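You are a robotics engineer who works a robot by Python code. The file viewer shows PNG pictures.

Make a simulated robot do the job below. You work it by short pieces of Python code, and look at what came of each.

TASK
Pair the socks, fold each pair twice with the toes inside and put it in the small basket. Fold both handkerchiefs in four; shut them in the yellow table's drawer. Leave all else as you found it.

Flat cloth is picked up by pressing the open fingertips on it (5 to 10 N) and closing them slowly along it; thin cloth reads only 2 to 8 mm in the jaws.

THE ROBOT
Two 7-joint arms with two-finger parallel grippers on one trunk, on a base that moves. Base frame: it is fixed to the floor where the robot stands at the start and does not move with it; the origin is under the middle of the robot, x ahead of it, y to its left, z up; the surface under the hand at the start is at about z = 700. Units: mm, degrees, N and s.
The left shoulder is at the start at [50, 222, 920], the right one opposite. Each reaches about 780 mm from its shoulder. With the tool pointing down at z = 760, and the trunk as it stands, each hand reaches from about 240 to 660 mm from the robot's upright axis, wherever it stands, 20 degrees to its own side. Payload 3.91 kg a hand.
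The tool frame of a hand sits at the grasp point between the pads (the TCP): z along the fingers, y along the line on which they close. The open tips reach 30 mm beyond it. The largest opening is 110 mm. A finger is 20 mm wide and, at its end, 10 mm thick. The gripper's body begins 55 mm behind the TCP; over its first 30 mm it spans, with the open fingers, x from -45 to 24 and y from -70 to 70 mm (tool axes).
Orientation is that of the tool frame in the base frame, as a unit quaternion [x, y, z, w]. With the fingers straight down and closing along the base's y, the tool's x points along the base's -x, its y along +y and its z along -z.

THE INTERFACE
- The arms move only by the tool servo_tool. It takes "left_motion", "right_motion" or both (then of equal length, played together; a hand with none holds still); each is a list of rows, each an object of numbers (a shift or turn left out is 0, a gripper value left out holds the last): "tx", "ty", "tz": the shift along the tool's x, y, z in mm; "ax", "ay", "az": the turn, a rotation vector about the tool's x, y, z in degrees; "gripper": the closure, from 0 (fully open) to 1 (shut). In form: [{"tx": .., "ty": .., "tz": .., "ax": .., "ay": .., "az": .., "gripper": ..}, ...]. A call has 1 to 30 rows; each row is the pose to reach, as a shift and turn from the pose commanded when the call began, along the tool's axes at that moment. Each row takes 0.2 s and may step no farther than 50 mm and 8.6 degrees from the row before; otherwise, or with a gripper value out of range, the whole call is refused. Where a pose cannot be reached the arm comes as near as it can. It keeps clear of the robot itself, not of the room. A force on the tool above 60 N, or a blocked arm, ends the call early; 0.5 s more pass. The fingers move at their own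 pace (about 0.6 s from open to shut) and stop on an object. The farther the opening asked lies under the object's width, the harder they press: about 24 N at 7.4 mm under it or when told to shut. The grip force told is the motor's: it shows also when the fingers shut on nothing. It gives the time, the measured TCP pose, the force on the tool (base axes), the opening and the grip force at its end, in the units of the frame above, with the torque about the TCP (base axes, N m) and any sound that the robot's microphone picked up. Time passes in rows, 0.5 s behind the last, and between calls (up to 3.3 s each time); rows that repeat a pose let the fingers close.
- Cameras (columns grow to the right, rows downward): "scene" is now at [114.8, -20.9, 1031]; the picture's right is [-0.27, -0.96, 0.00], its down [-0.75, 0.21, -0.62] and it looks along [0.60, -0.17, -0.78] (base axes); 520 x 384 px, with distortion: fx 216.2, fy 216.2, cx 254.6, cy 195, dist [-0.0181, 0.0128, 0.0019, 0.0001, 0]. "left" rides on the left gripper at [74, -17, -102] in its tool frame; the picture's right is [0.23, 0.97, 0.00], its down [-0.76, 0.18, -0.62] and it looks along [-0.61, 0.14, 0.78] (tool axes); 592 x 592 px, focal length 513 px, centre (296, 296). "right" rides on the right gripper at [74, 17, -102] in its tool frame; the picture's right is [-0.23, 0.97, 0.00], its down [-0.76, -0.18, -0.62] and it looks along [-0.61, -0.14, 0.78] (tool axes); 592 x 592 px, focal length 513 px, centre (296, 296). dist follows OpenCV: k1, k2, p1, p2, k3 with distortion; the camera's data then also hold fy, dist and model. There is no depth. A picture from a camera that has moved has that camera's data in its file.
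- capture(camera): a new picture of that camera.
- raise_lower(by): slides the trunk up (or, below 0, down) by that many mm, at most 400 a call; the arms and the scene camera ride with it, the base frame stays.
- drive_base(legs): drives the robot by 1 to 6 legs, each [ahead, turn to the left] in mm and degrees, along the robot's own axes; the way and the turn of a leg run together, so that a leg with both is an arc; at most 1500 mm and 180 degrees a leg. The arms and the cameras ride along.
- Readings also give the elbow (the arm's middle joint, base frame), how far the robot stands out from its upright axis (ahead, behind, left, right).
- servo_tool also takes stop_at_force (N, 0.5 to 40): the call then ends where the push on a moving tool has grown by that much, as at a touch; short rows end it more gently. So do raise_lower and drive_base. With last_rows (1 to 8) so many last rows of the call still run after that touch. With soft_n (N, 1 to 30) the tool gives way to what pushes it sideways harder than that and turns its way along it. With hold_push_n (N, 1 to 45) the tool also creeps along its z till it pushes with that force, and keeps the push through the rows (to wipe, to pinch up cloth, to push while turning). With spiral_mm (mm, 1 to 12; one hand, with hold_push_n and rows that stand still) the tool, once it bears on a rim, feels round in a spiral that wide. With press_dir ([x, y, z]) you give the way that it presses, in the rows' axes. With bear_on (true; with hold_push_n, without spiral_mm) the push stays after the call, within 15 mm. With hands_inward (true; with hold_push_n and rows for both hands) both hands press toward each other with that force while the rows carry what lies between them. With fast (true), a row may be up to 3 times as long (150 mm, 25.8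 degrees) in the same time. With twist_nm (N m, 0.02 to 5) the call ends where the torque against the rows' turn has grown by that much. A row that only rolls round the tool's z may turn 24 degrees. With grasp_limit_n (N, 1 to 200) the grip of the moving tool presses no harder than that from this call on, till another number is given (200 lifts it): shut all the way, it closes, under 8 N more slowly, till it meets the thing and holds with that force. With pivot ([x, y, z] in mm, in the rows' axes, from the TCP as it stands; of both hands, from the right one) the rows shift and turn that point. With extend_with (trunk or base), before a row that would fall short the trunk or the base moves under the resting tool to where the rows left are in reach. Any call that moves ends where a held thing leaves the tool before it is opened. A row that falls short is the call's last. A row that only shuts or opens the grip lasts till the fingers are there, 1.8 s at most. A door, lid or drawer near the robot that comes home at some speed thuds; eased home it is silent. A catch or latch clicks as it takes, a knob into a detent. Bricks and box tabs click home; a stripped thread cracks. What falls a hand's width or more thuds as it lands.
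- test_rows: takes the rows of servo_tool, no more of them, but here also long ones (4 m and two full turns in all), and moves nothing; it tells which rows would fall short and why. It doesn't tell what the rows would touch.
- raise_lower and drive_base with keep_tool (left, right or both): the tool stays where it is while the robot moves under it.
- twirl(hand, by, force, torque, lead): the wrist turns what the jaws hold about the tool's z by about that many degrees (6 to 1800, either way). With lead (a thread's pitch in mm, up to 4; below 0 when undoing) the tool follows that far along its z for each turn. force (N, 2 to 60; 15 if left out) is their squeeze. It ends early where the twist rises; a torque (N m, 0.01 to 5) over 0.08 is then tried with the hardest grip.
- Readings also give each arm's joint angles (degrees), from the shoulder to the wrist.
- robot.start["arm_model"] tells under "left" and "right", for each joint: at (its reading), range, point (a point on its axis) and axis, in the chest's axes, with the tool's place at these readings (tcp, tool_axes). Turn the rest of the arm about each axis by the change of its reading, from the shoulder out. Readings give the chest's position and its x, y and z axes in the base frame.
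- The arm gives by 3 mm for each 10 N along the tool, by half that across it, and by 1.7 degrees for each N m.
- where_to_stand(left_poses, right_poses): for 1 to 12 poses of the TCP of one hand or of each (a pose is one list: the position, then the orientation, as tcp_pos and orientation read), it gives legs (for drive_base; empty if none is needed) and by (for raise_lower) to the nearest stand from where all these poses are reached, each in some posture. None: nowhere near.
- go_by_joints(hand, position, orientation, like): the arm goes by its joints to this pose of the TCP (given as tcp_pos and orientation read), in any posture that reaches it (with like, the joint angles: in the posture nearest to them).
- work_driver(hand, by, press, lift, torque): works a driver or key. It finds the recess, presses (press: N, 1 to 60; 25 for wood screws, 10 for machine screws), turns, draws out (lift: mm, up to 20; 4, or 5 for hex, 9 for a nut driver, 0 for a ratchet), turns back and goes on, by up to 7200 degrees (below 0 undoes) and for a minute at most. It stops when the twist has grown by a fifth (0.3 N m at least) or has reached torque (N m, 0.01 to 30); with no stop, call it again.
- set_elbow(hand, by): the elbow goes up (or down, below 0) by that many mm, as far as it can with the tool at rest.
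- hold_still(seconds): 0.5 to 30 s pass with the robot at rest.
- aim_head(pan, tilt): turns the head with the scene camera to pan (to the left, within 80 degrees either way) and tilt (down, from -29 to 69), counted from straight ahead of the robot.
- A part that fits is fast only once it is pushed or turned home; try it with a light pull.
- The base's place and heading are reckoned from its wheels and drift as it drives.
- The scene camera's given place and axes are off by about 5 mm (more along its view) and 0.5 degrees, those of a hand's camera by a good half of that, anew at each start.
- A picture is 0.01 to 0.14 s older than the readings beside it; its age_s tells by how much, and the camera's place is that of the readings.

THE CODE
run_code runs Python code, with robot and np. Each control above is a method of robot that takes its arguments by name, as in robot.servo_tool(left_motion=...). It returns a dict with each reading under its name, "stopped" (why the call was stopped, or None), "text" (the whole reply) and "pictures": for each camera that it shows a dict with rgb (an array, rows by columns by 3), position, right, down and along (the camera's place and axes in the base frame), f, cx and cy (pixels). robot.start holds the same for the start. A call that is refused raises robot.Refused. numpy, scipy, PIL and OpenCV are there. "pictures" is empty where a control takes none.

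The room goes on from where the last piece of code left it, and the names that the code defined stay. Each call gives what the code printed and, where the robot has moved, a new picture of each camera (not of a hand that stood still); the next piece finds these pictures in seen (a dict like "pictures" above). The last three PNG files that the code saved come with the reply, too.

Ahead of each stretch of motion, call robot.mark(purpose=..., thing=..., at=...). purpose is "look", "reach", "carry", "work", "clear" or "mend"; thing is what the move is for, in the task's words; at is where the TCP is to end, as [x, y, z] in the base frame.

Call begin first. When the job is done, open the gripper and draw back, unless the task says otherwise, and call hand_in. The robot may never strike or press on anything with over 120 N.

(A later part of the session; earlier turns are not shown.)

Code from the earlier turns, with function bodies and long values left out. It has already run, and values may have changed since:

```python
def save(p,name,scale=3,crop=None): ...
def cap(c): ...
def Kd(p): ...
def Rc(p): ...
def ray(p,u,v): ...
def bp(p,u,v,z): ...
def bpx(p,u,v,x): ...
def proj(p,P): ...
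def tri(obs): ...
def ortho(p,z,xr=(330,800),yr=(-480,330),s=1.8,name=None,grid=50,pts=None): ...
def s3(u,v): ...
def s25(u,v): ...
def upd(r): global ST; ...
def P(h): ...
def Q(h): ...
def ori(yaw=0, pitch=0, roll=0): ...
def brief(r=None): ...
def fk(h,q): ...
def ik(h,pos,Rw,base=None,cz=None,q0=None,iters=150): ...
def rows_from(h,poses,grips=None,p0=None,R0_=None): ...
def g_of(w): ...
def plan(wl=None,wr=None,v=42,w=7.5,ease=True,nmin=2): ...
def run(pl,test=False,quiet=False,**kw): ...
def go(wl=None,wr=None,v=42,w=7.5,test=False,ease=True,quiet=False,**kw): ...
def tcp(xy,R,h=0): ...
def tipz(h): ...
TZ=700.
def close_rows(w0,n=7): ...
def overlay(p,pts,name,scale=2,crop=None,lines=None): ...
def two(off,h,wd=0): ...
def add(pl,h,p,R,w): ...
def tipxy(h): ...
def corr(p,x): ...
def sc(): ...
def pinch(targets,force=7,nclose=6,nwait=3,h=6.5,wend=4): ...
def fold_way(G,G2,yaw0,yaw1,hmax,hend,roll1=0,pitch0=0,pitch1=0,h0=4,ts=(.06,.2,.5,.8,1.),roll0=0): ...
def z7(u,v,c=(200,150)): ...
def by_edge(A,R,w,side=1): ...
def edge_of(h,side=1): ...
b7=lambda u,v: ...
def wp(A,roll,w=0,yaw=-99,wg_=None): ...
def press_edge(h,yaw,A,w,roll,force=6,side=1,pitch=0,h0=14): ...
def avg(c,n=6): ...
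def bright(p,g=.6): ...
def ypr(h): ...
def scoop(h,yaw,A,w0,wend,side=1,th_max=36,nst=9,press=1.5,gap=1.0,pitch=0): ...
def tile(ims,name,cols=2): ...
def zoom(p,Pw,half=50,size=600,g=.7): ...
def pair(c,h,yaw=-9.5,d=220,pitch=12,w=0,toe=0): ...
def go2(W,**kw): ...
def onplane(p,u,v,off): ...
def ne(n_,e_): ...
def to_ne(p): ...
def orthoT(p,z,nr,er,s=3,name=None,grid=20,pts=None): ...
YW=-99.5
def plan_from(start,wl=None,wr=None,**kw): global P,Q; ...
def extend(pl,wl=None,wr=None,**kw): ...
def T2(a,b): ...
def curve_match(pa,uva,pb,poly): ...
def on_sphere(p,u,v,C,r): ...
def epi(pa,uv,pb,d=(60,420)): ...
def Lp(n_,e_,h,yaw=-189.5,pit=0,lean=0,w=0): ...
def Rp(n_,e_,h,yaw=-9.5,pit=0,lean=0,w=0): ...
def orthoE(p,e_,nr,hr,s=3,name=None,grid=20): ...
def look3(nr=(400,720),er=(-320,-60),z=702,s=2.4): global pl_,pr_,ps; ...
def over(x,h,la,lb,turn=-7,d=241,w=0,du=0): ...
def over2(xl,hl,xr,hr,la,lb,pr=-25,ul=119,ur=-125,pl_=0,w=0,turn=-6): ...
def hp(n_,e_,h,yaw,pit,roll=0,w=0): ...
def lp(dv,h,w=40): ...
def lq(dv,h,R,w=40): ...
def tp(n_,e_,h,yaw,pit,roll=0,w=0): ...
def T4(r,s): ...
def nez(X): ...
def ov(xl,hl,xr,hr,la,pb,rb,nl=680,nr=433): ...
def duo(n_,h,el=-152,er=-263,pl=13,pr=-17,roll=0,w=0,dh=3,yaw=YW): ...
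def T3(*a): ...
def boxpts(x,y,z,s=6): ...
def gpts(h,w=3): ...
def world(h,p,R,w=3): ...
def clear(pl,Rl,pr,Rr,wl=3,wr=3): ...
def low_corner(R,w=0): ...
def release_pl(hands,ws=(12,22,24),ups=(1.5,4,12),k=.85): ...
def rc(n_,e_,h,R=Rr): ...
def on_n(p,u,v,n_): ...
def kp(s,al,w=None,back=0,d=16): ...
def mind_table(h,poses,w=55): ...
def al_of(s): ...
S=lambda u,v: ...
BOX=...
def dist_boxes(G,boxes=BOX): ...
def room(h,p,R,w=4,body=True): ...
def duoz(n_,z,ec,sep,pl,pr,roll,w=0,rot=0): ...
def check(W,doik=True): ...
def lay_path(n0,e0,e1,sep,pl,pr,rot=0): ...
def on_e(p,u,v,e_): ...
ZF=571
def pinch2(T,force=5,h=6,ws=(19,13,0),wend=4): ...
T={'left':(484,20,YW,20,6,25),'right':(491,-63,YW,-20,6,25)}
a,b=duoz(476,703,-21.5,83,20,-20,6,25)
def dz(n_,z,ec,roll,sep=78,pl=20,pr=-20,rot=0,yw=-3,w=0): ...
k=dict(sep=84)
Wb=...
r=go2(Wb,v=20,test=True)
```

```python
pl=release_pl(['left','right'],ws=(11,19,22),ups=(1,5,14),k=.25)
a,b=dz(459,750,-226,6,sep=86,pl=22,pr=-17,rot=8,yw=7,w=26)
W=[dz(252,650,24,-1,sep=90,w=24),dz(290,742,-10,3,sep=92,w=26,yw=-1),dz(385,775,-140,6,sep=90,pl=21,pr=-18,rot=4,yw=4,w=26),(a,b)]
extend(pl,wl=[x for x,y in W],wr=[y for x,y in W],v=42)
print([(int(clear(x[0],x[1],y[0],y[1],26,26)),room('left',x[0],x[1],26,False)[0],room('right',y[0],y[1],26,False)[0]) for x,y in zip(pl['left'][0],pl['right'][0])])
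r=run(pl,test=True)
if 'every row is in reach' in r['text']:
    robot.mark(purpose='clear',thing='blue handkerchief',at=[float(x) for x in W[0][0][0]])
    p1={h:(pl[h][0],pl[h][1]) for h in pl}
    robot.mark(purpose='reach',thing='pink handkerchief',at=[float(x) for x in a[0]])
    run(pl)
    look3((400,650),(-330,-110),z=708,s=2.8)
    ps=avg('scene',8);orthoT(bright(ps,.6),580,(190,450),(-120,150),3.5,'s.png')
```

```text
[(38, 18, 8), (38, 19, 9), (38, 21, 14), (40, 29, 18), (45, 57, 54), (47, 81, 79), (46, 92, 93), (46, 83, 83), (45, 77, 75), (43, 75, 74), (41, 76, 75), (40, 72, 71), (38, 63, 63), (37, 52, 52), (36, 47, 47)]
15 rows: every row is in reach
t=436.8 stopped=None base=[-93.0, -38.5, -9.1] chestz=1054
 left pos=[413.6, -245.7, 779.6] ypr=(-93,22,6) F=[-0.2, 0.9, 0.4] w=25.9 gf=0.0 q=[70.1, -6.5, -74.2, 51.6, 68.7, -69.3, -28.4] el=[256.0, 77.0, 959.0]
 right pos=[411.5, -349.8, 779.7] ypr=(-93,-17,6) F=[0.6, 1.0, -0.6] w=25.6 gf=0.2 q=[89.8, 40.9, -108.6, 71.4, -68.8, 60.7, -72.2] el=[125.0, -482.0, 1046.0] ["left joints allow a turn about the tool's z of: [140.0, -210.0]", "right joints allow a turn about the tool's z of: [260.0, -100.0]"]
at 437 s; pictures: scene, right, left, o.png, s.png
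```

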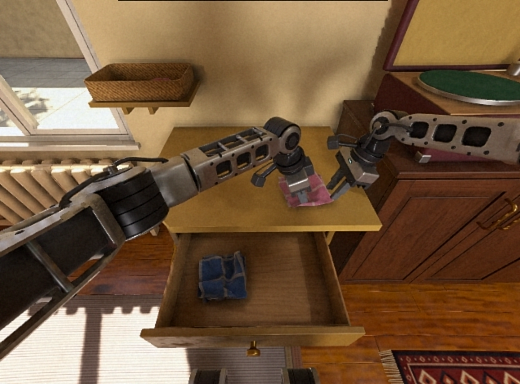

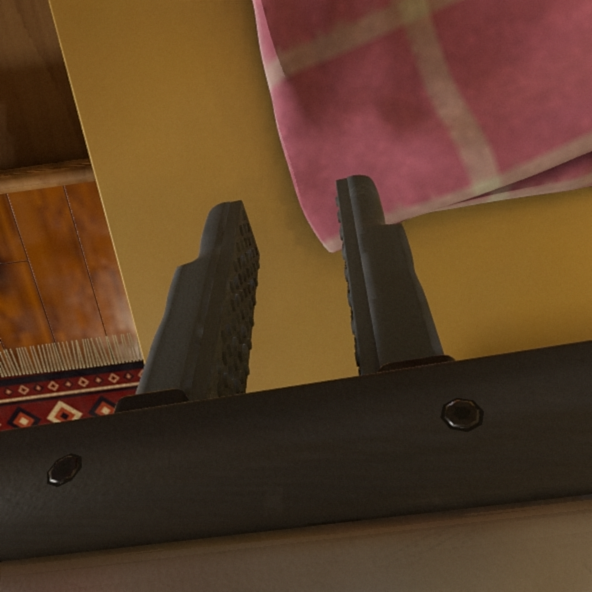

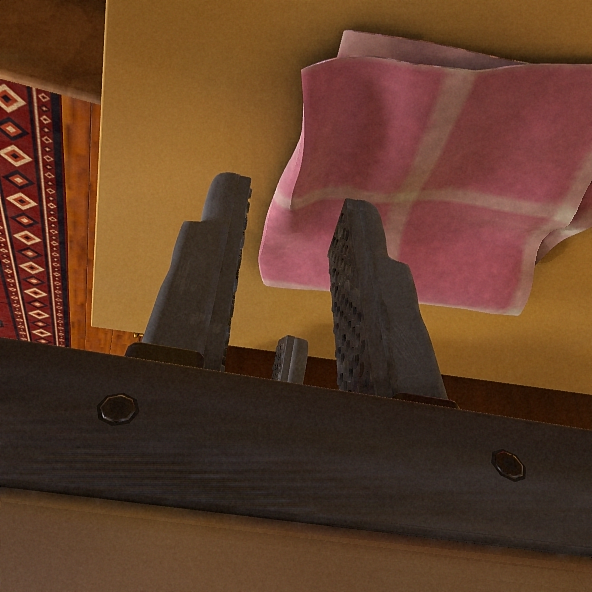

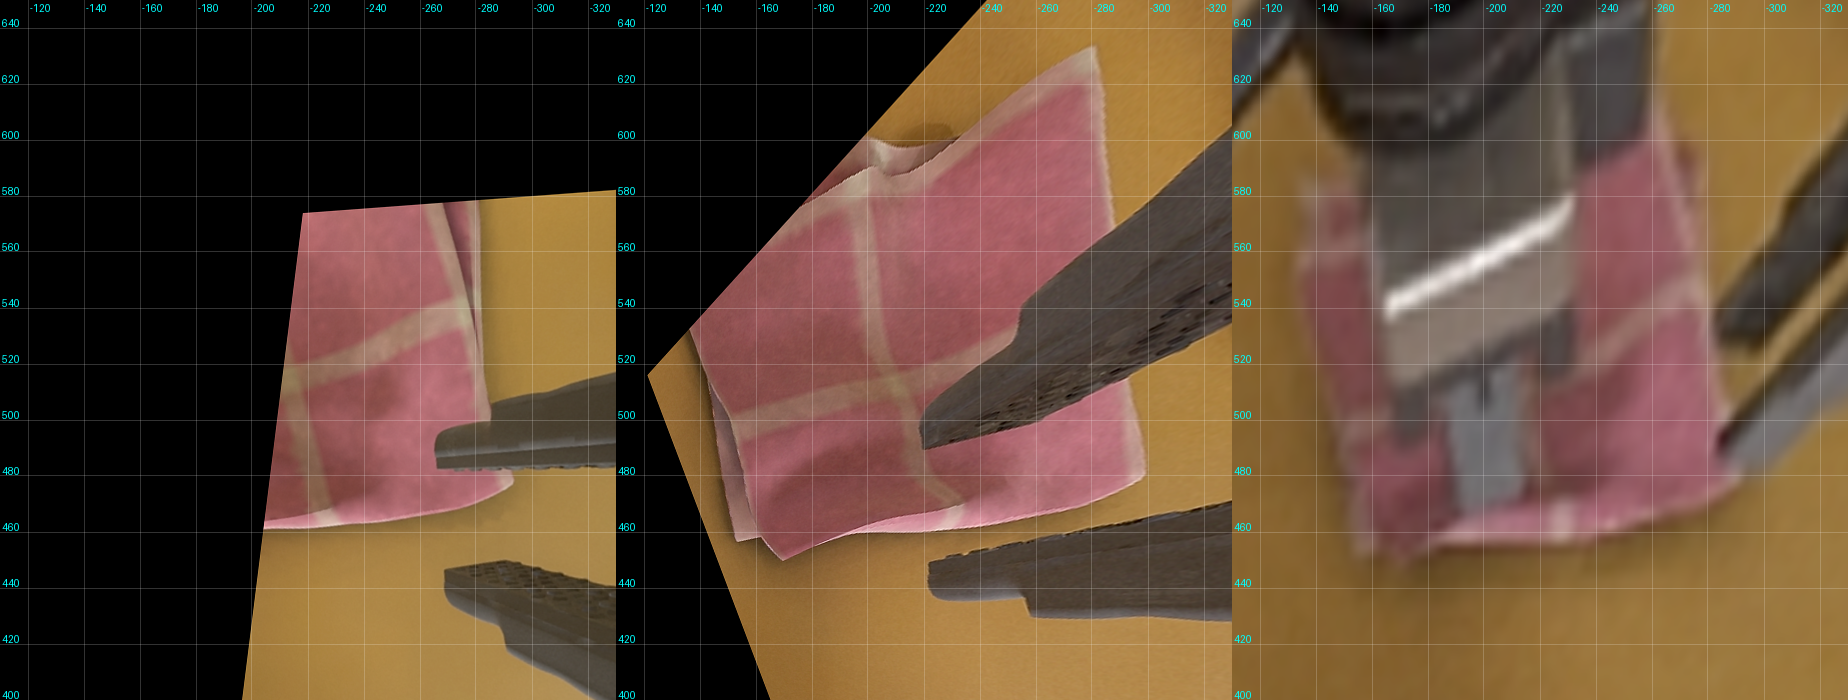

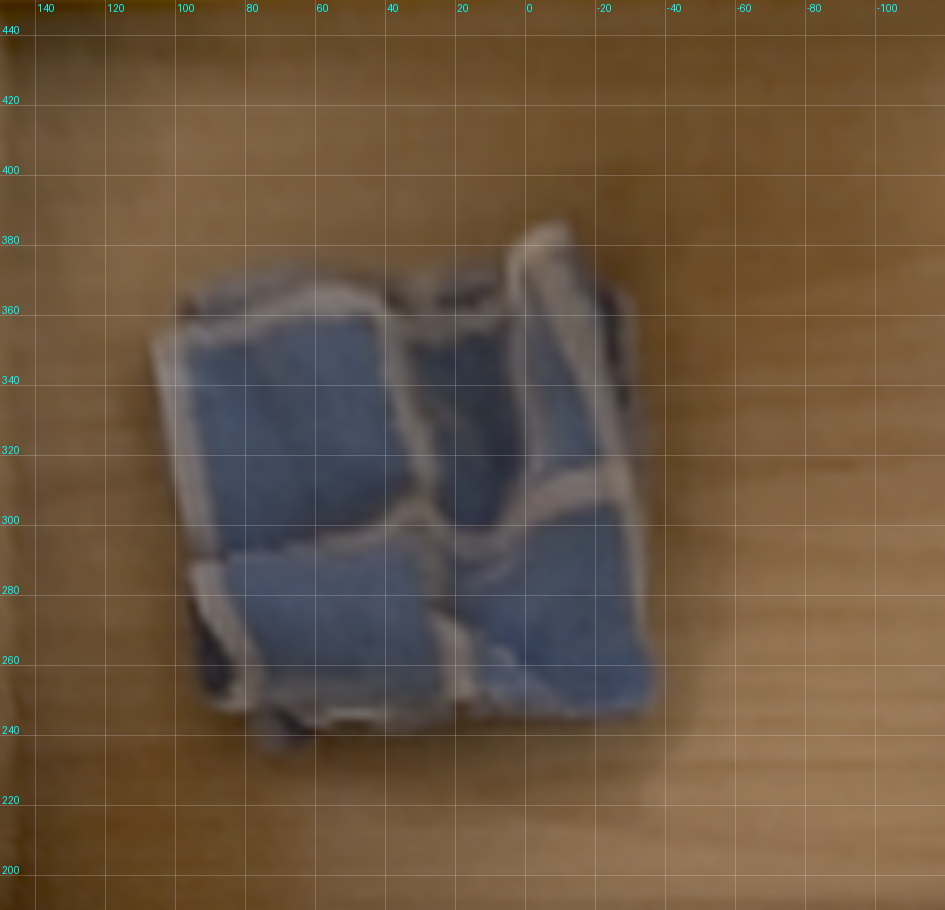

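```python
T={'left':(471,-184,YW+7,22,6,27),'right':(483,-267,YW+7,-17,6,27)}
robot.mark(purpose='reach',thing='pink handkerchief',at=[float(x) for x in hp(470,-184,2,YW+7,22,6)[0]])
pinch2(T,ws=(20,13,0))
look3((400,650),(-330,-110),z=708,s=2.8)
```

```text
t=440.1 stopped=None base=[-93.0, -38.5, -9.1] chestz=1054
 left pos=[430.1, -250.7, 733.5] ypr=(-92,22,6) F=[-0.7, 0.5, 2.8] w=1.9 gf=24.4 q=[67.2, -12.4, -73.6, 36.4, 68.4, -62.8, -37.3] el=[240.0, 49.0, 948.0]
 right pos=[426.9, -350.4, 733.8] ypr=(-92,-17,6) F=[1.2, 0.2, 3.2] w=0.0 gf=18.1 q=[83.1, 35.6, -107.3, 61.4, -68.1, 58.3, -77.8] el=[142.0, -462.0, 1017.0] ["left joints allow a turn about the tool's z of: [130.0, -220.0]", "right joints allow a turn about the tool's z of: [260.0, -90.0]"]
left [ 470. -187.    6.] 702.1
right [ 481. -266.    5.] 702.3
at 440 s; pictures: scene, right, left, o.png
```

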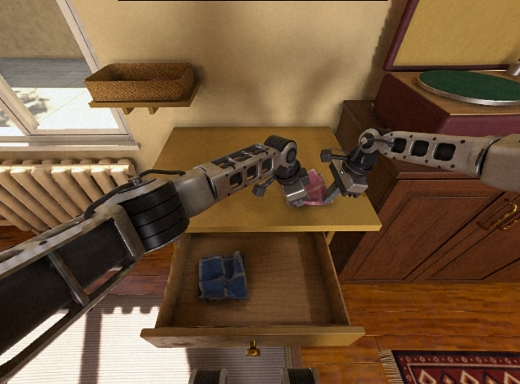

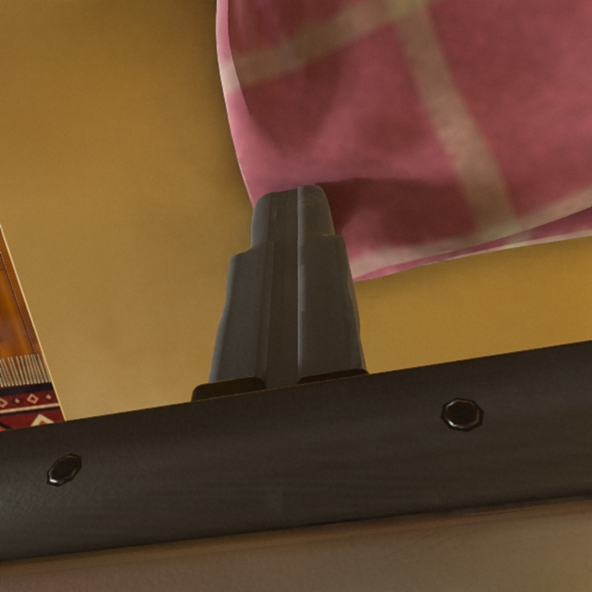

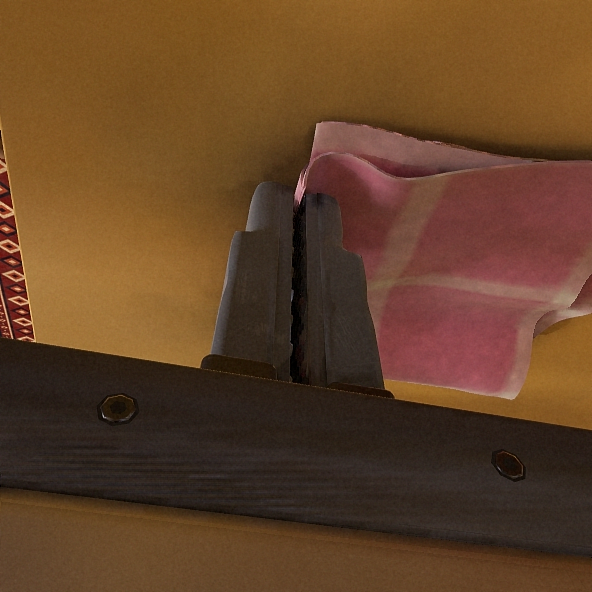

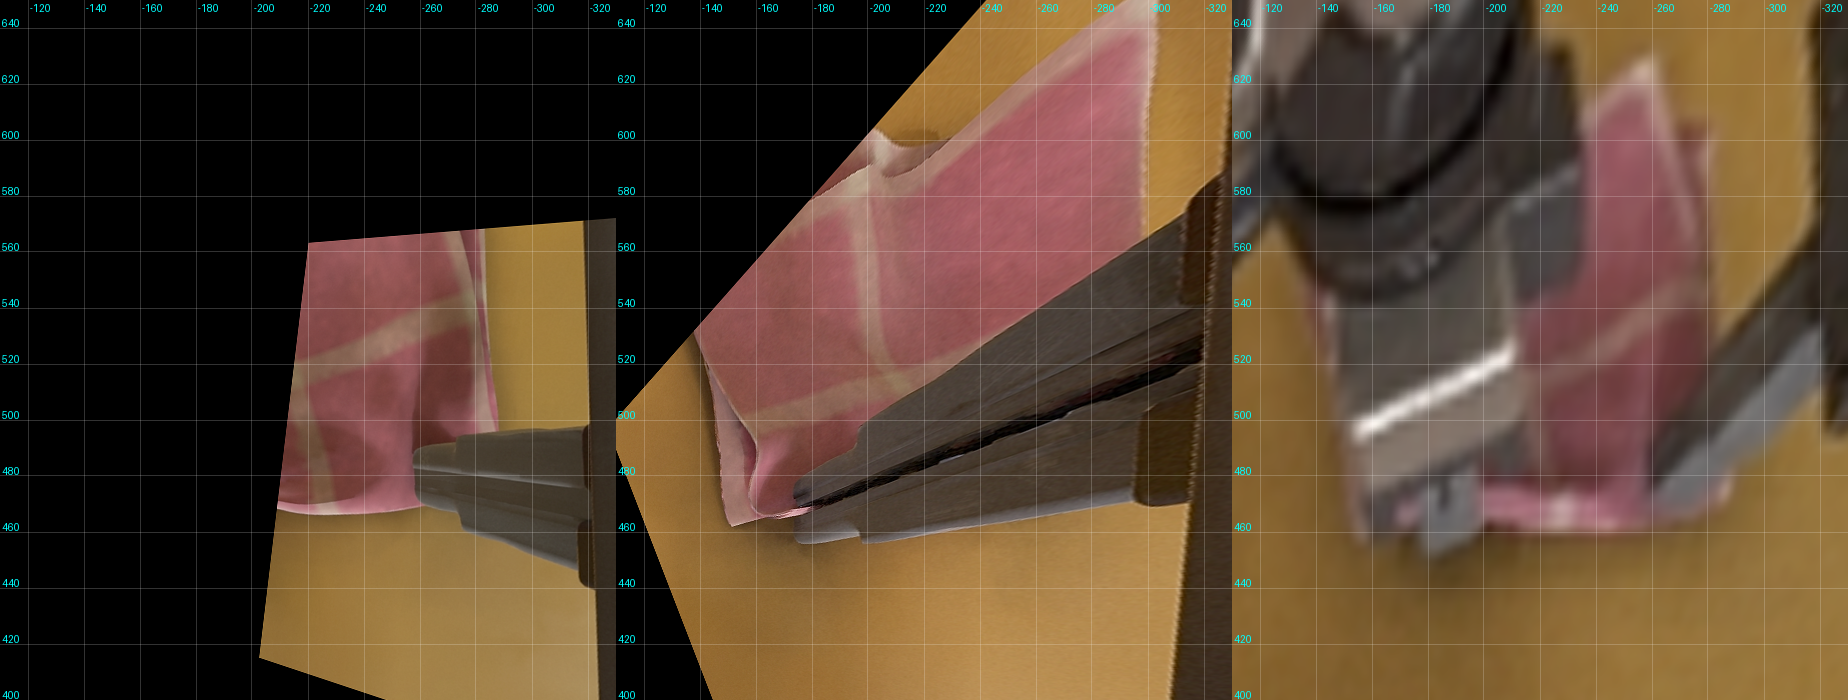

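```python
yaw=YW+7;pit=-14;A=np.r_[ne(490,-264),TZ+2.3+2.2]
def Rth(th): return ori(yaw,pit,th)
w0=35
pl=plan(wr=[(P('right')+[0,0,14],Q('right'),0)],v=14,ease=False,nmin=1)
add(pl,'right',by_edge(A+[0,0,18],Rth(5),w0),Rth(5),w0)
add(pl,'right',by_edge(A+[0,0,17],Rth(4.5),w0),Rth(4.5),w0)
add(pl,'right',by_edge(A+[0,0,7],Rth(4.5),w0),Rth(4.5),w0)
print([int(clear(P('left'),Q('left'),p,R,3,w0)) for p,R in pl['right'][0]],int(clear(P('left'),Q('left'),by_edge(A,Rth(18),4),Rth(18))))
robot.mark(purpose='mend',thing='pink handkerchief',at=[float(x) for x in by_edge(A,Rth(18),4)])
run(pl,quiet=True)
poses=[(by_edge(A+[0,0,2.5-.1*i],Rth(4.5),w0),Rth(4.5)) for i in range(4)];gr=[None]*4
for i,(w,th) in enumerate([(30,5.3),(25,6.4),(20,8),(16,10),(12,13),(4,18)]):
    poses.append((by_edge(A+[0,0,2.1-.05*i],Rth(th),w),Rth(th)));gr.append(1. if w<6 else g_of(w))
poses+= [poses[-1]]*2;gr+=[1.,1.]
pz=Q('right').inv().apply([0,0,-1])
r=upd(robot.servo_tool(right_motion=rows_from('right',poses,gr),hold_push_n=6,press_dir=[float(a) for a in pz]));brief(r)
print(nez(P('right')+Q('right').apply([0,0,30])))
look3((400,650),(-330,-110),z=708,s=2.8)
```

```text
[33, 36, 27, 27, 24] 17
t=443.9 stopped=None base=[-93.1, -38.5, -9.1] chestz=1054
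 left pos=[429.9, -250.6, 733.5] ypr=(-92,22,7) F=[-0.7, 1.1, 2.9] w=1.9 gf=23.3 q=[67.1, -12.4, -73.7, 36.4, 68.3, -62.6, -37.3] el=[240.0, 49.0, 948.0]
 right pos=[426.5, -347.1, 733.4] ypr=(-93,-14,18) F=[-4.9, -0.5, 6.4] w=1.0 gf=2.0 q=[85.4, 41.2, -111.6, 75.8, -82.4, 43.4, -62.5] el=[122.0, -483.0, 1028.0] ["right joints allow a turn about the tool's z of: [250.0, -110.0]"]
[ 486. -264.    6.]
at 444 s; pictures: scene, right, o.png
```

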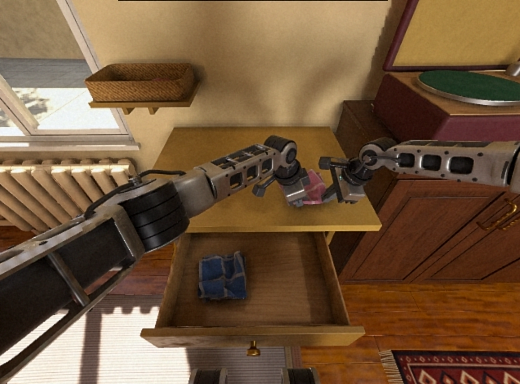

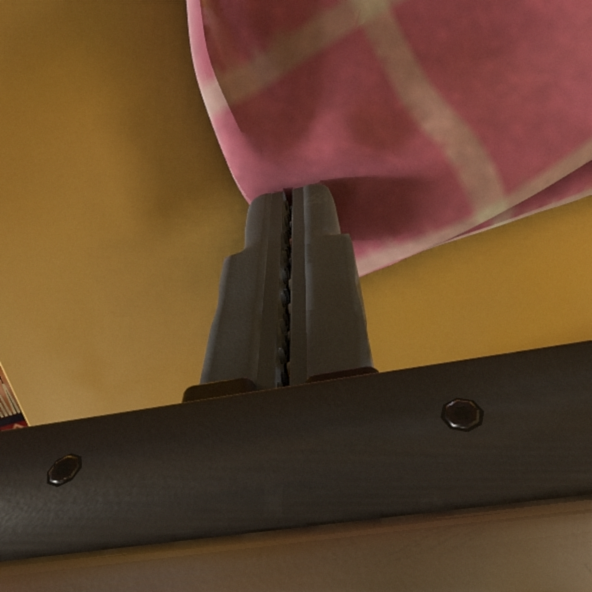

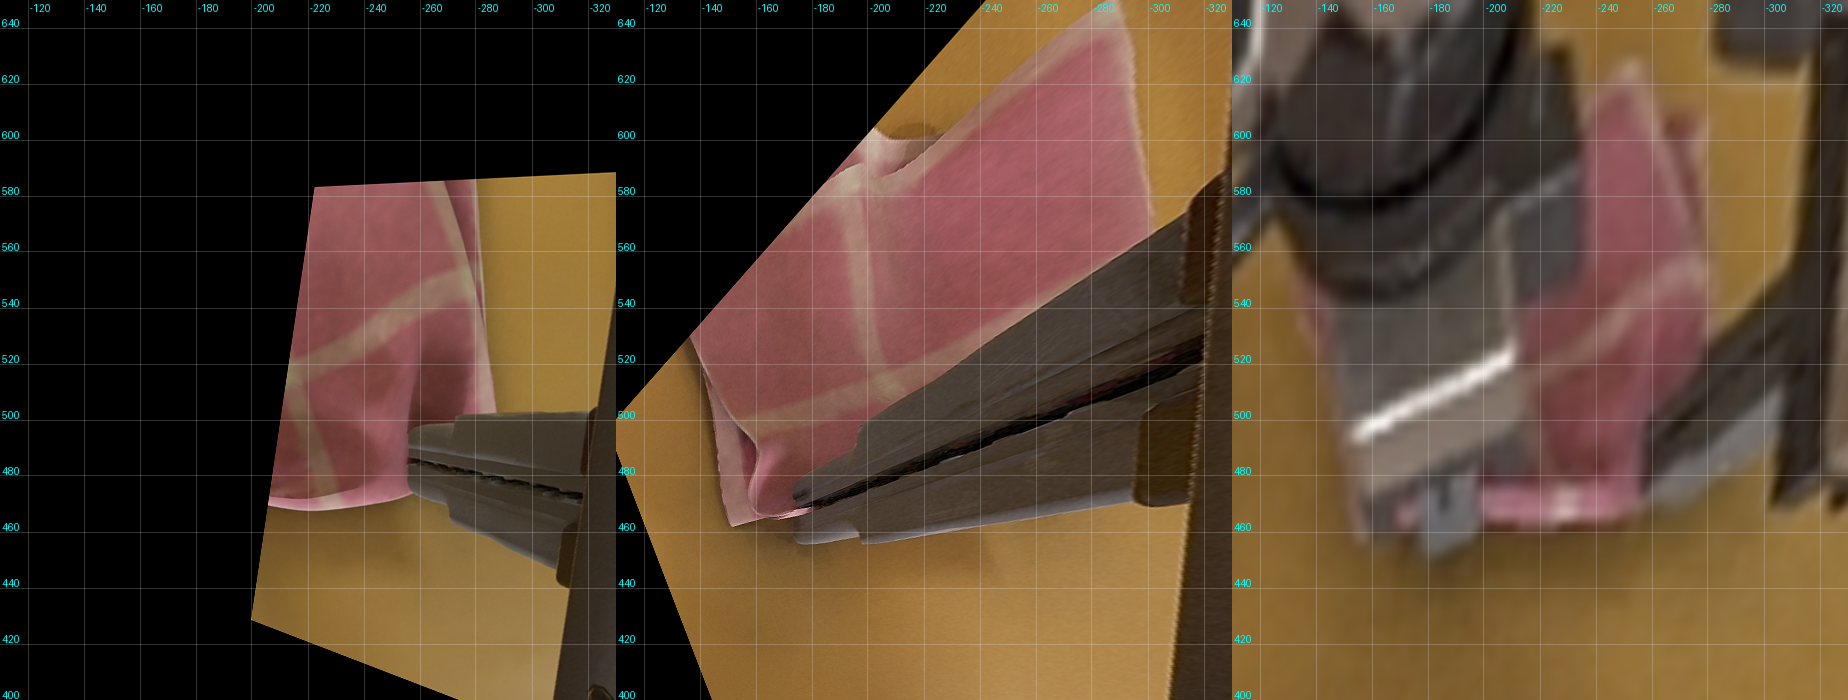

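```python
print(nez(P('left')+Q('left').apply([0,0,30])))
wl=[hp(468,-184,5,YW+7,22,7,0),hp(458,-175,9,YW+6,22,10,0),hp(418,-135,10,YW+3,22,18,0),hp(372,-106,8,YW,22,25,0)]
wr=[hp(484,-268,24,YW+7,-16,18,0),hp(462,-262,45,YW+6,-17,20,20),hp(412,-224,48,YW+3,-17,24,30),hp(362,-192,42,YW,-17,28,30)]
pl=plan(wl,wr,v=20)
print([(int(clear(x[0],x[1],y[0],y[1],3,30))) for x,y in zip(pl['left'][0],pl['right'][0])])
r=run(pl,test=True)
if 'every row is in reach' in r['text']:
    robot.mark(purpose='carry',thing='pink handkerchief',at=[float(x) for x in wl[-1][0]])
    run(pl)
    look3((320,560),(-260,-30),z=706,s=2.8)
```

```text
[ 470. -187.    6.]
[26, 39, 44, 46, 47, 46, 46, 44, 42, 40, 39]
11 rows: every row is in reach
t=446.6 stopped=None base=[-93.0, -38.5, -9.1] chestz=1053
 left pos=[339.1, -154.2, 735.3] ypr=(-99,22,24) F=[-0.2, 1.8, -0.7] w=1.9 gf=23.8 q=[58.7, 18.8, -84.2, 99.5, 38.3, -65.8, -1.7] el=[246.0, 209.0, 905.0]
 right pos=[312.0, -254.9, 767.7] ypr=(-99,-17,28) F=[0.1, -0.2, 1.1] w=30.1 gf=0.2 q=[87.2, 52.3, -113.7, 121.3, -135.9, 48.2, 2.9] el=[77.0, -519.0, 1036.0] ["left joints allow a turn about the tool's z of: [240.0, -180.0]", "right joints allow a turn about the tool's z of: [240.0, -200.0]"]
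at 447 s; pictures: scene, right, left, o.png
```

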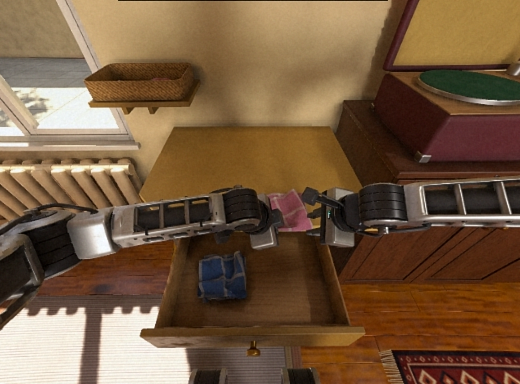

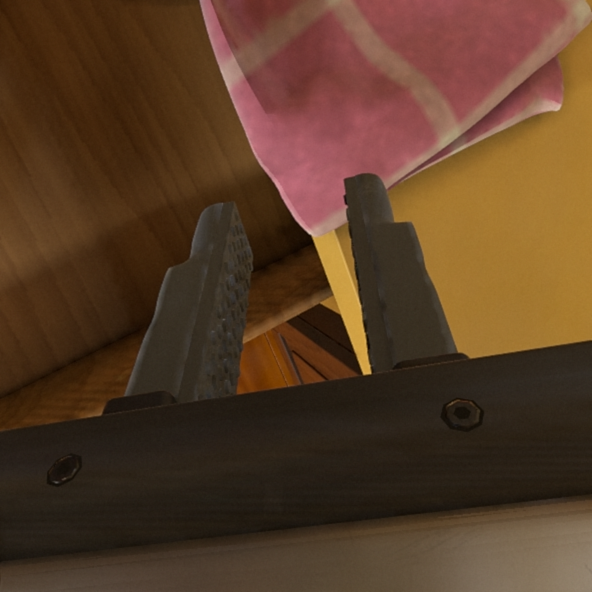

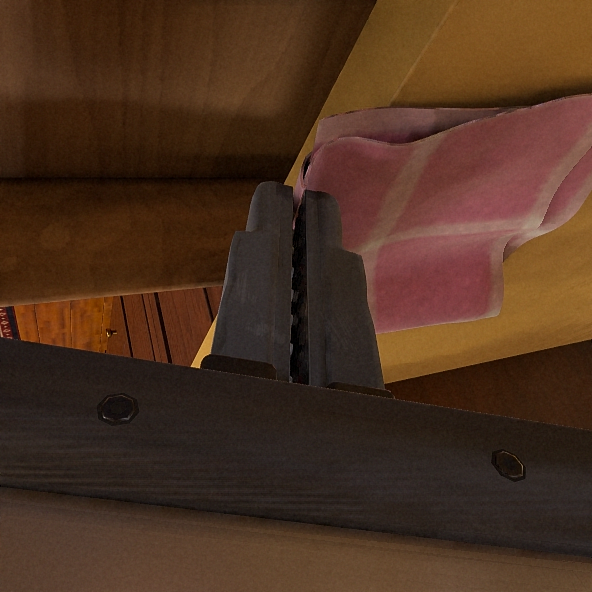

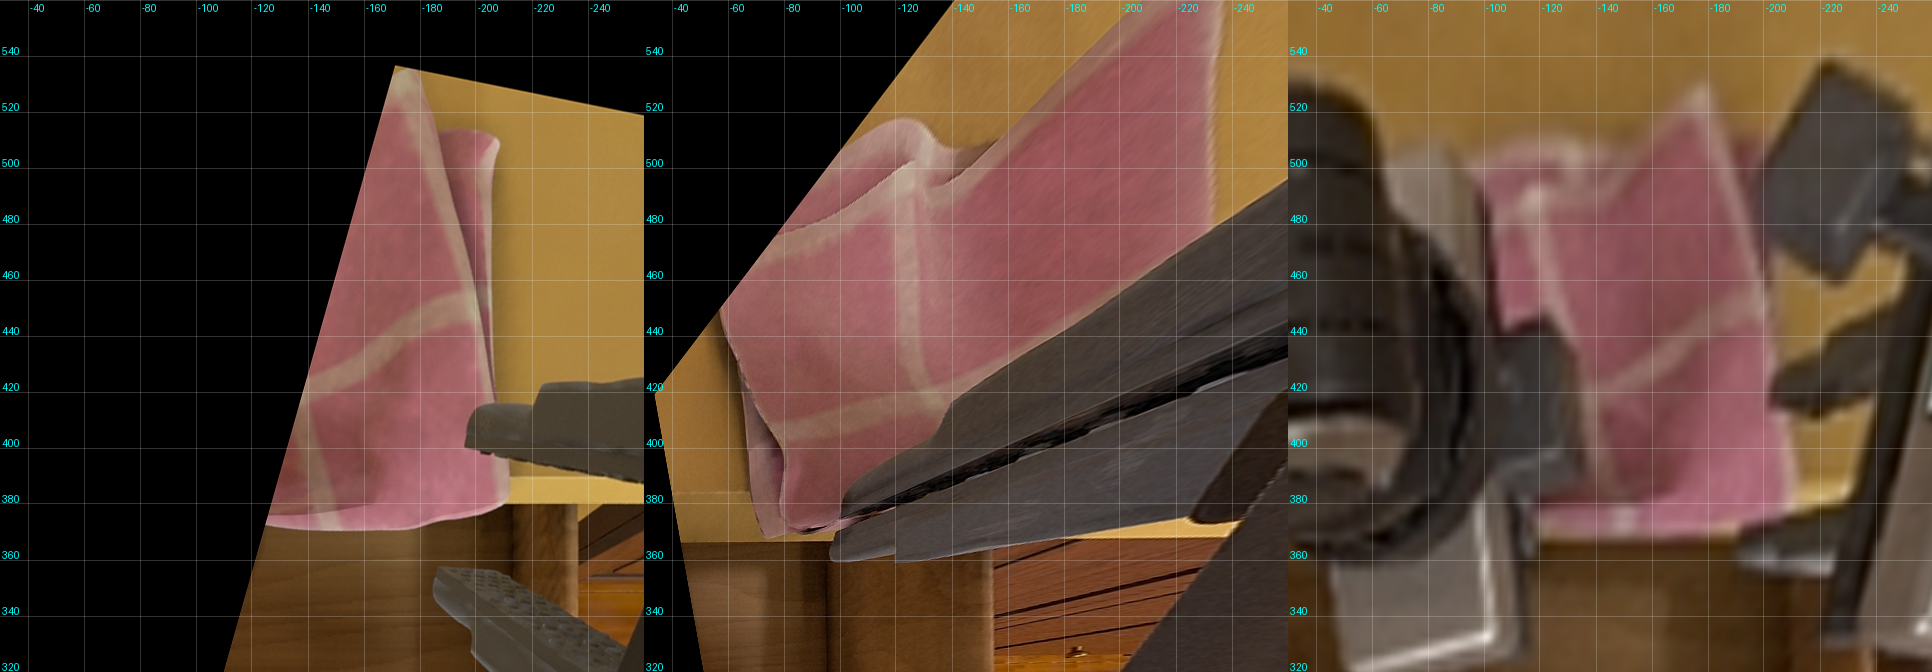

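```python
Rr=ori(YW,-17,35);A=np.r_[ne(382,-186),TZ+7];z=Rr.apply([0,0,1])
L1=hp(363,-105,7,YW,22,26,0)
wl=[hp(366,-105.5,7.5,YW,22,25.5,0),L1]
wr=[(by_edge(A-z*22,Rr,28),Rr,28),(by_edge(A,Rr,28),Rr,28)]
pl=plan(wl,wr,v=14)
for w in(20,12,3,3,3):
    add(pl,'right',by_edge(A,Rr,w),Rr,w if w>5 else 0);add(pl,'left',L1[0],L1[1],0)
print([(int(clear(x[0],x[1],y[0],y[1],3,28))) for x,y in zip(pl['left'][0],pl['right'][0])])
print([room('right',y[0],y[1],w,False) for y,w in zip(pl['right'][0][-6:],(28,20,12,3,3,3))])
r=run(pl,test=True)
if 'every row is in reach' in r['text']:
    robot.mark(purpose='reach',thing='pink handkerchief',at=[float(x) for x in pl['right'][0][-1][0]])
    run(pl)
    print(nez(P('right')+Q('right').apply([0,0,30])),nez(P('left')+Q('left').apply([0,0,30])))
```

```text
[36, 30, 23, 16, 12, 11, 12, 13, 15, 15, 15]
[(8, 0), (8, 0), (8, 0), (8, 0), (8, 0), (8, 0)]
11 rows: every row is in reach
t=448.9 stopped=None base=[-93.0, -38.5, -9.1] chestz=1053
 left pos=[329.6, -150.8, 735.7] ypr=(-100,22,26) F=[1.7, -0.2, -1.1] w=1.9 gf=24.1 q=[57.5, 19.8, -84.7, 102.6, 34.6, -66.5, 0.8] el=[243.0, 215.0, 901.0]
 right pos=[325.9, -250.4, 729.1] ypr=(-99,-17,35) F=[-3.5, 1.6, 0.3] w=1.8 gf=23.3 q=[78.3, 48.4, -113.2, 116.9, -154.3, 48.7, 13.8] el=[89.0, -507.0, 1003.0] ["left joints allow a turn about the tool's z of: [240.0, -170.0]", "right joints allow a turn about the tool's z of: [230.0, -220.0]"]
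[ 380. -186.    6.] [ 363. -105.   11.]
at 449 s; pictures: scene, right, left
```

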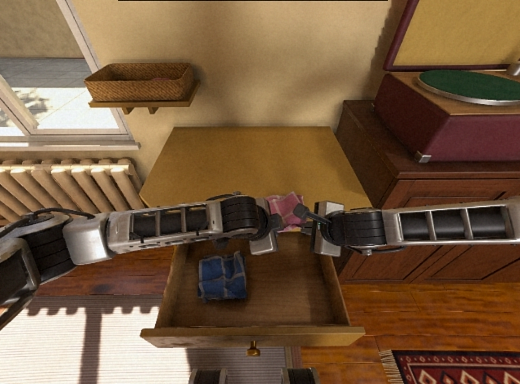

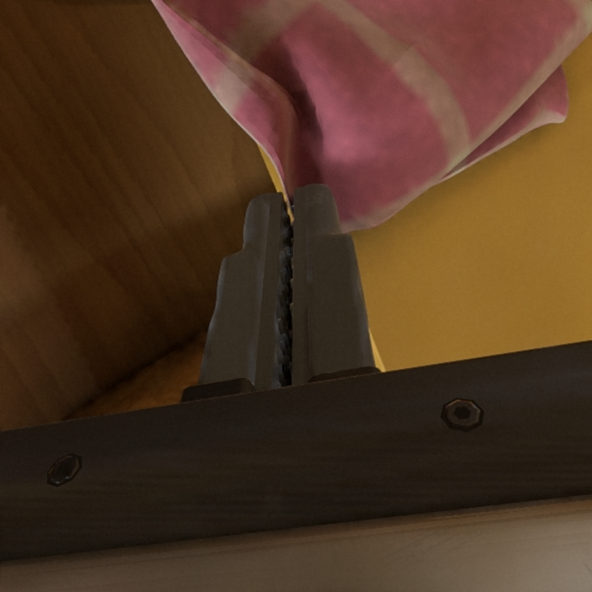

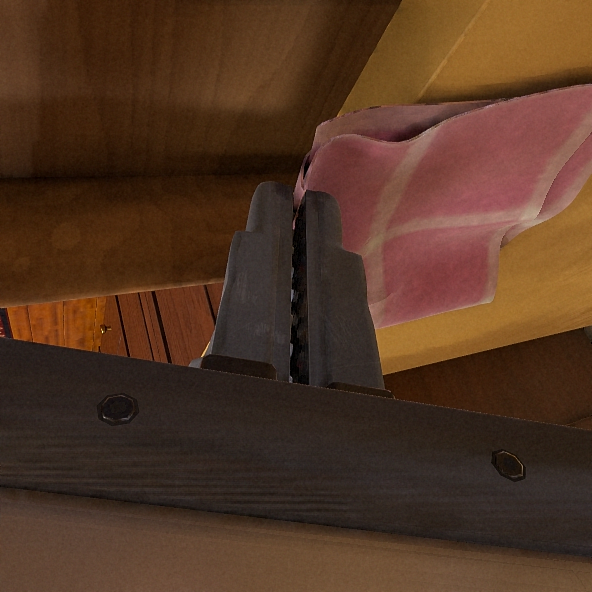

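```python
k=dict(sep=81,pl=24,pr=-14,rot=6,yw=0)
Wp=[dz(350,698,-141,28,sep=81.5,pl=23,pr=-16,rot=9,yw=0),dz(333,660,-138,26,**k),dz(322,614,-137,25,**k),dz(305,ZF+15,-137,20,**k),dz(277,ZF+10,-137,9,**k),dz(251,ZF+8,-137,-3,**k)]
check(Wp,False)
pl=plan([a for a,b in Wp],[b for a,b in Wp],v=20)
print([(int(clear(x[0],x[1],y[0],y[1],3,3)),room('left',x[0],x[1],3,False)[0],room('right',y[0],y[1],3,False)[0]) for x,y in zip(pl['left'][0],pl['right'][0])])
r=run(pl,test=True)
```

```text
n344 z702 hands 21 room (54, 0) (46, 0)
n329 z664 hands 19 room (56, 0) (48, 0)
n318 z618 hands 19 room (41, 1) (21, 3)
n301 z590 hands 22 room (26, 1) (14, 3)
n273 z585 hands 26 room (19, 2) (13, 3)
n247 z583 hands 26 room (13, 2) (13, 3)
[(17, 28, 13), (21, 40, 28), (20, 47, 37), (19, 51, 43), (19, 51, 35), (19, 45, 23), (20, 35, 18), (22, 26, 14), (25, 23, 13), (27, 17, 13), (27, 13, 13), (26, 13, 13)]
12 rows: every row is in reach
at 449 s; pictures: scene
```

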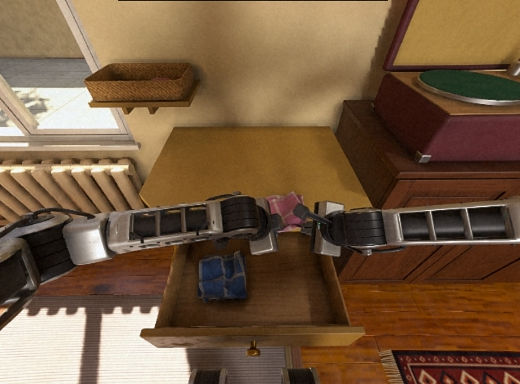

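```python
robot.mark(purpose='carry',thing='pink handkerchief',at=[float(x) for x in Wp[-1][0][0]])
run(pl)
look3((190,450),(-260,-20),z=578,s=2.6)
```

```text
t=452.0 stopped=None base=[-93.0, -38.5, -9.1] chestz=1053
 left pos=[231.2, -125.1, 610.7] ypr=(-99,24,-3) F=[1.1, -0.2, -0.8] w=1.9 gf=23.6 q=[51.1, 20.7, -94.5, 91.5, 61.9, -51.8, -17.9] el=[222.0, 223.0, 872.0]
 right pos=[223.8, -224.0, 610.9] ypr=(-100,-14,-3) F=[-0.8, -1.0, 0.3] w=1.8 gf=23.9 q=[75.3, 37.4, -124.4, 101.7, -105.5, 39.1, -19.6] el=[126.0, -469.0, 980.0] ["left joints allow a turn about the tool's z of: [180.0, -220.0]", "right joints allow a turn about the tool's z of: [200.0, -160.0]"]
at 452 s; pictures: scene, right, left, o.png
```

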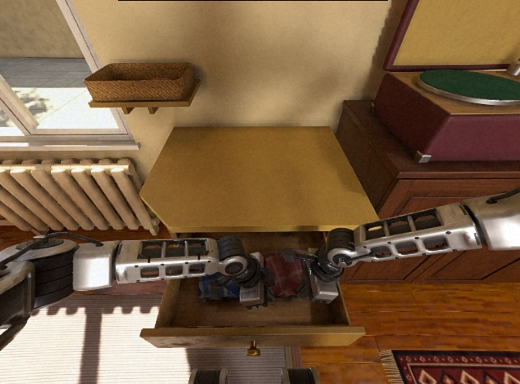

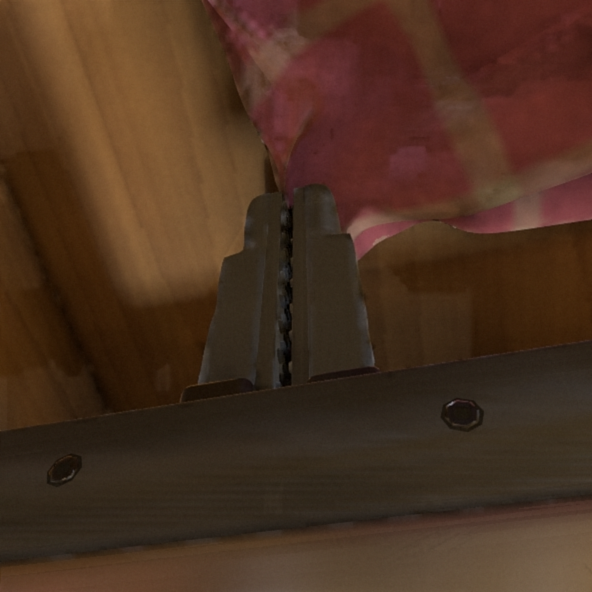

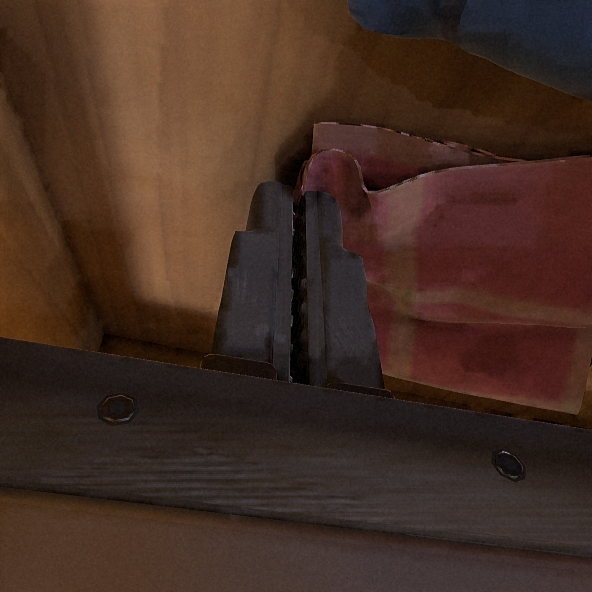

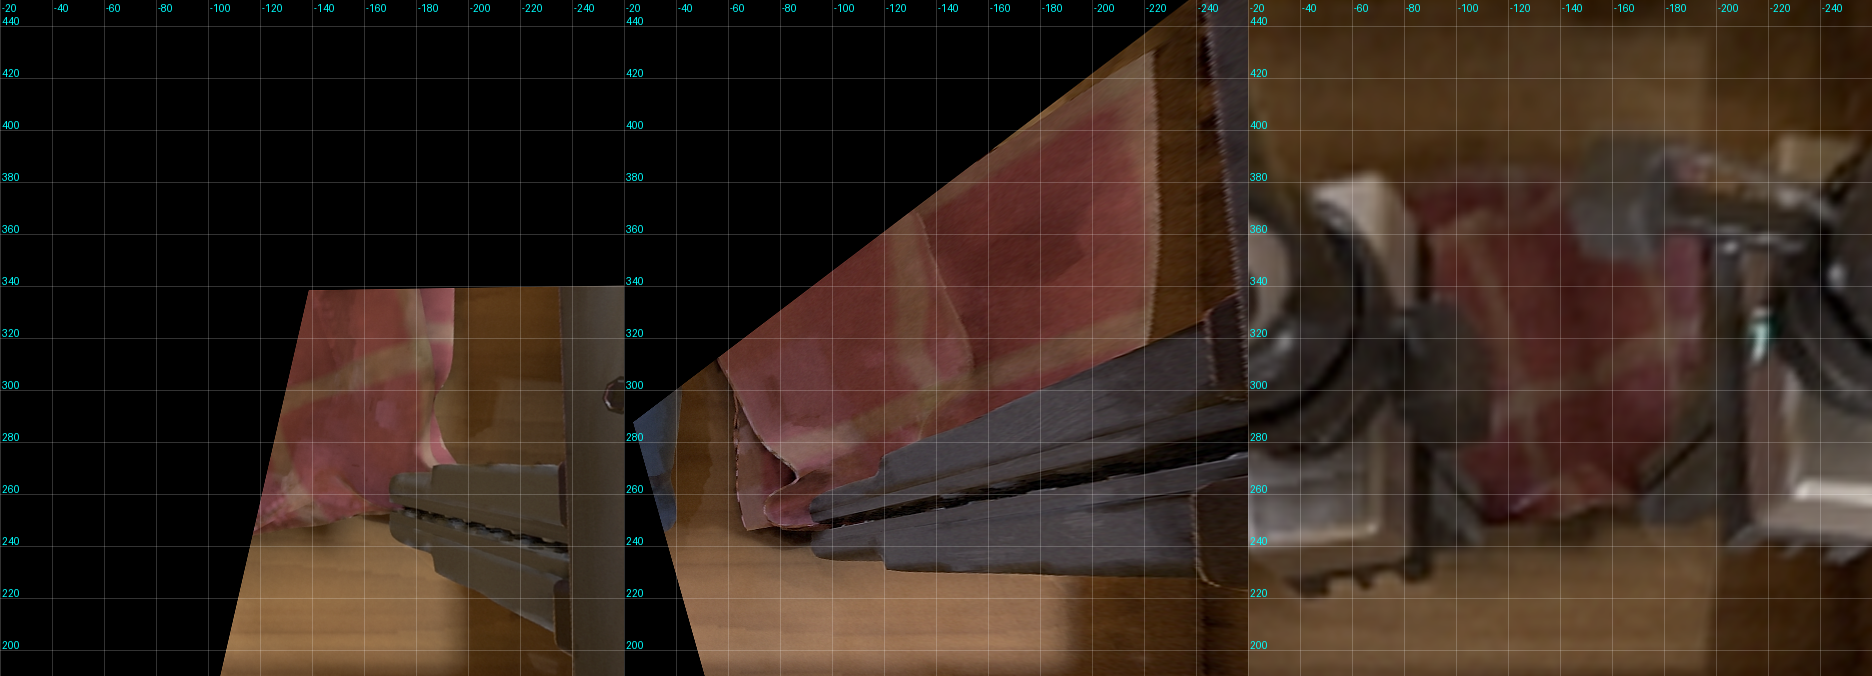

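```python
pl=release_pl(['left','right'],ws=(11,19,22),ups=(1,5,14),k=.25)
a,b=dz(254,655,-137,-1,sep=92,pl=22,pr=-13,rot=5,yw=0,w=24)
wl=[a,tp(235,-70,35,YW-12,14,0,24),tp(190,-35,75,YW-45,2,0,24)]
wr=[b,tp(265,-215,50,YW,-12,3,30),tp(280,-290,140,YW,-12,8,40)]
extend(pl,wl=wl,wr=wr,v=42)
print([(int(clear(x[0],x[1],y[0],y[1],26,26)),room('left',x[0],x[1],26,False)[0],room('right',y[0],y[1],26,False)[0]) for x,y in zip(pl['left'][0],pl['right'][0])])
r=run(pl,test=True)
if 'every row is in reach' in r['text']:
    robot.mark(purpose='clear',thing='pink handkerchief',at=[float(x) for x in wl[-1][0]])
    run(pl)
    ps=avg('scene',8);orthoT(bright(ps,.6),580,(190,450),(-250,150),3.5,'s.png')
    pl_=avg('left',4);pr_=avg('right',4);save(bright(pl_,.55),'a.png',2);save(bright(pr_,.6),'b.png',2)
```

```text
[(26, 12, 13), (27, 14, 14), (27, 17, 19), (26, 25, 32), (31, 53, 58), (37, 64, 68), (48, 75, 90), (60, 84, 114), (72, 91, 132), (86, 97, 146), (103, 101, 158), (122, 102, 164), (131, 102, 166)]
13 rows: every row is in reach
t=455.0 stopped=None base=[-93.0, -38.5, -9.1] chestz=1054
 left pos=[182.5, -66.5, 804.7] ypr=(-144,2,-1) F=[0.8, 2.1, -1.2] w=25.0 gf=0.0 q=[78.5, 19.8, -92.6, 123.0, 78.7, -89.3, -31.7] el=[280.0, 209.0, 996.0]
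 right pos=[222.2, -337.6, 868.2] ypr=(-99,-12,8) F=[1.7, 2.1, -0.5] w=39.7 gf=0.1 q=[112.5, 73.4, -115.5, 128.6, -86.8, 68.7, -35.7] el=[-29.0, -558.0, 1086.0] ["left joints allow a turn about the tool's z of: [140.0, -210.0]", "right joints allow a turn about the tool's z of: [200.0, -130.0]"]
at 455 s; pictures: scene, right, left, s.png, a.png, b.png
```

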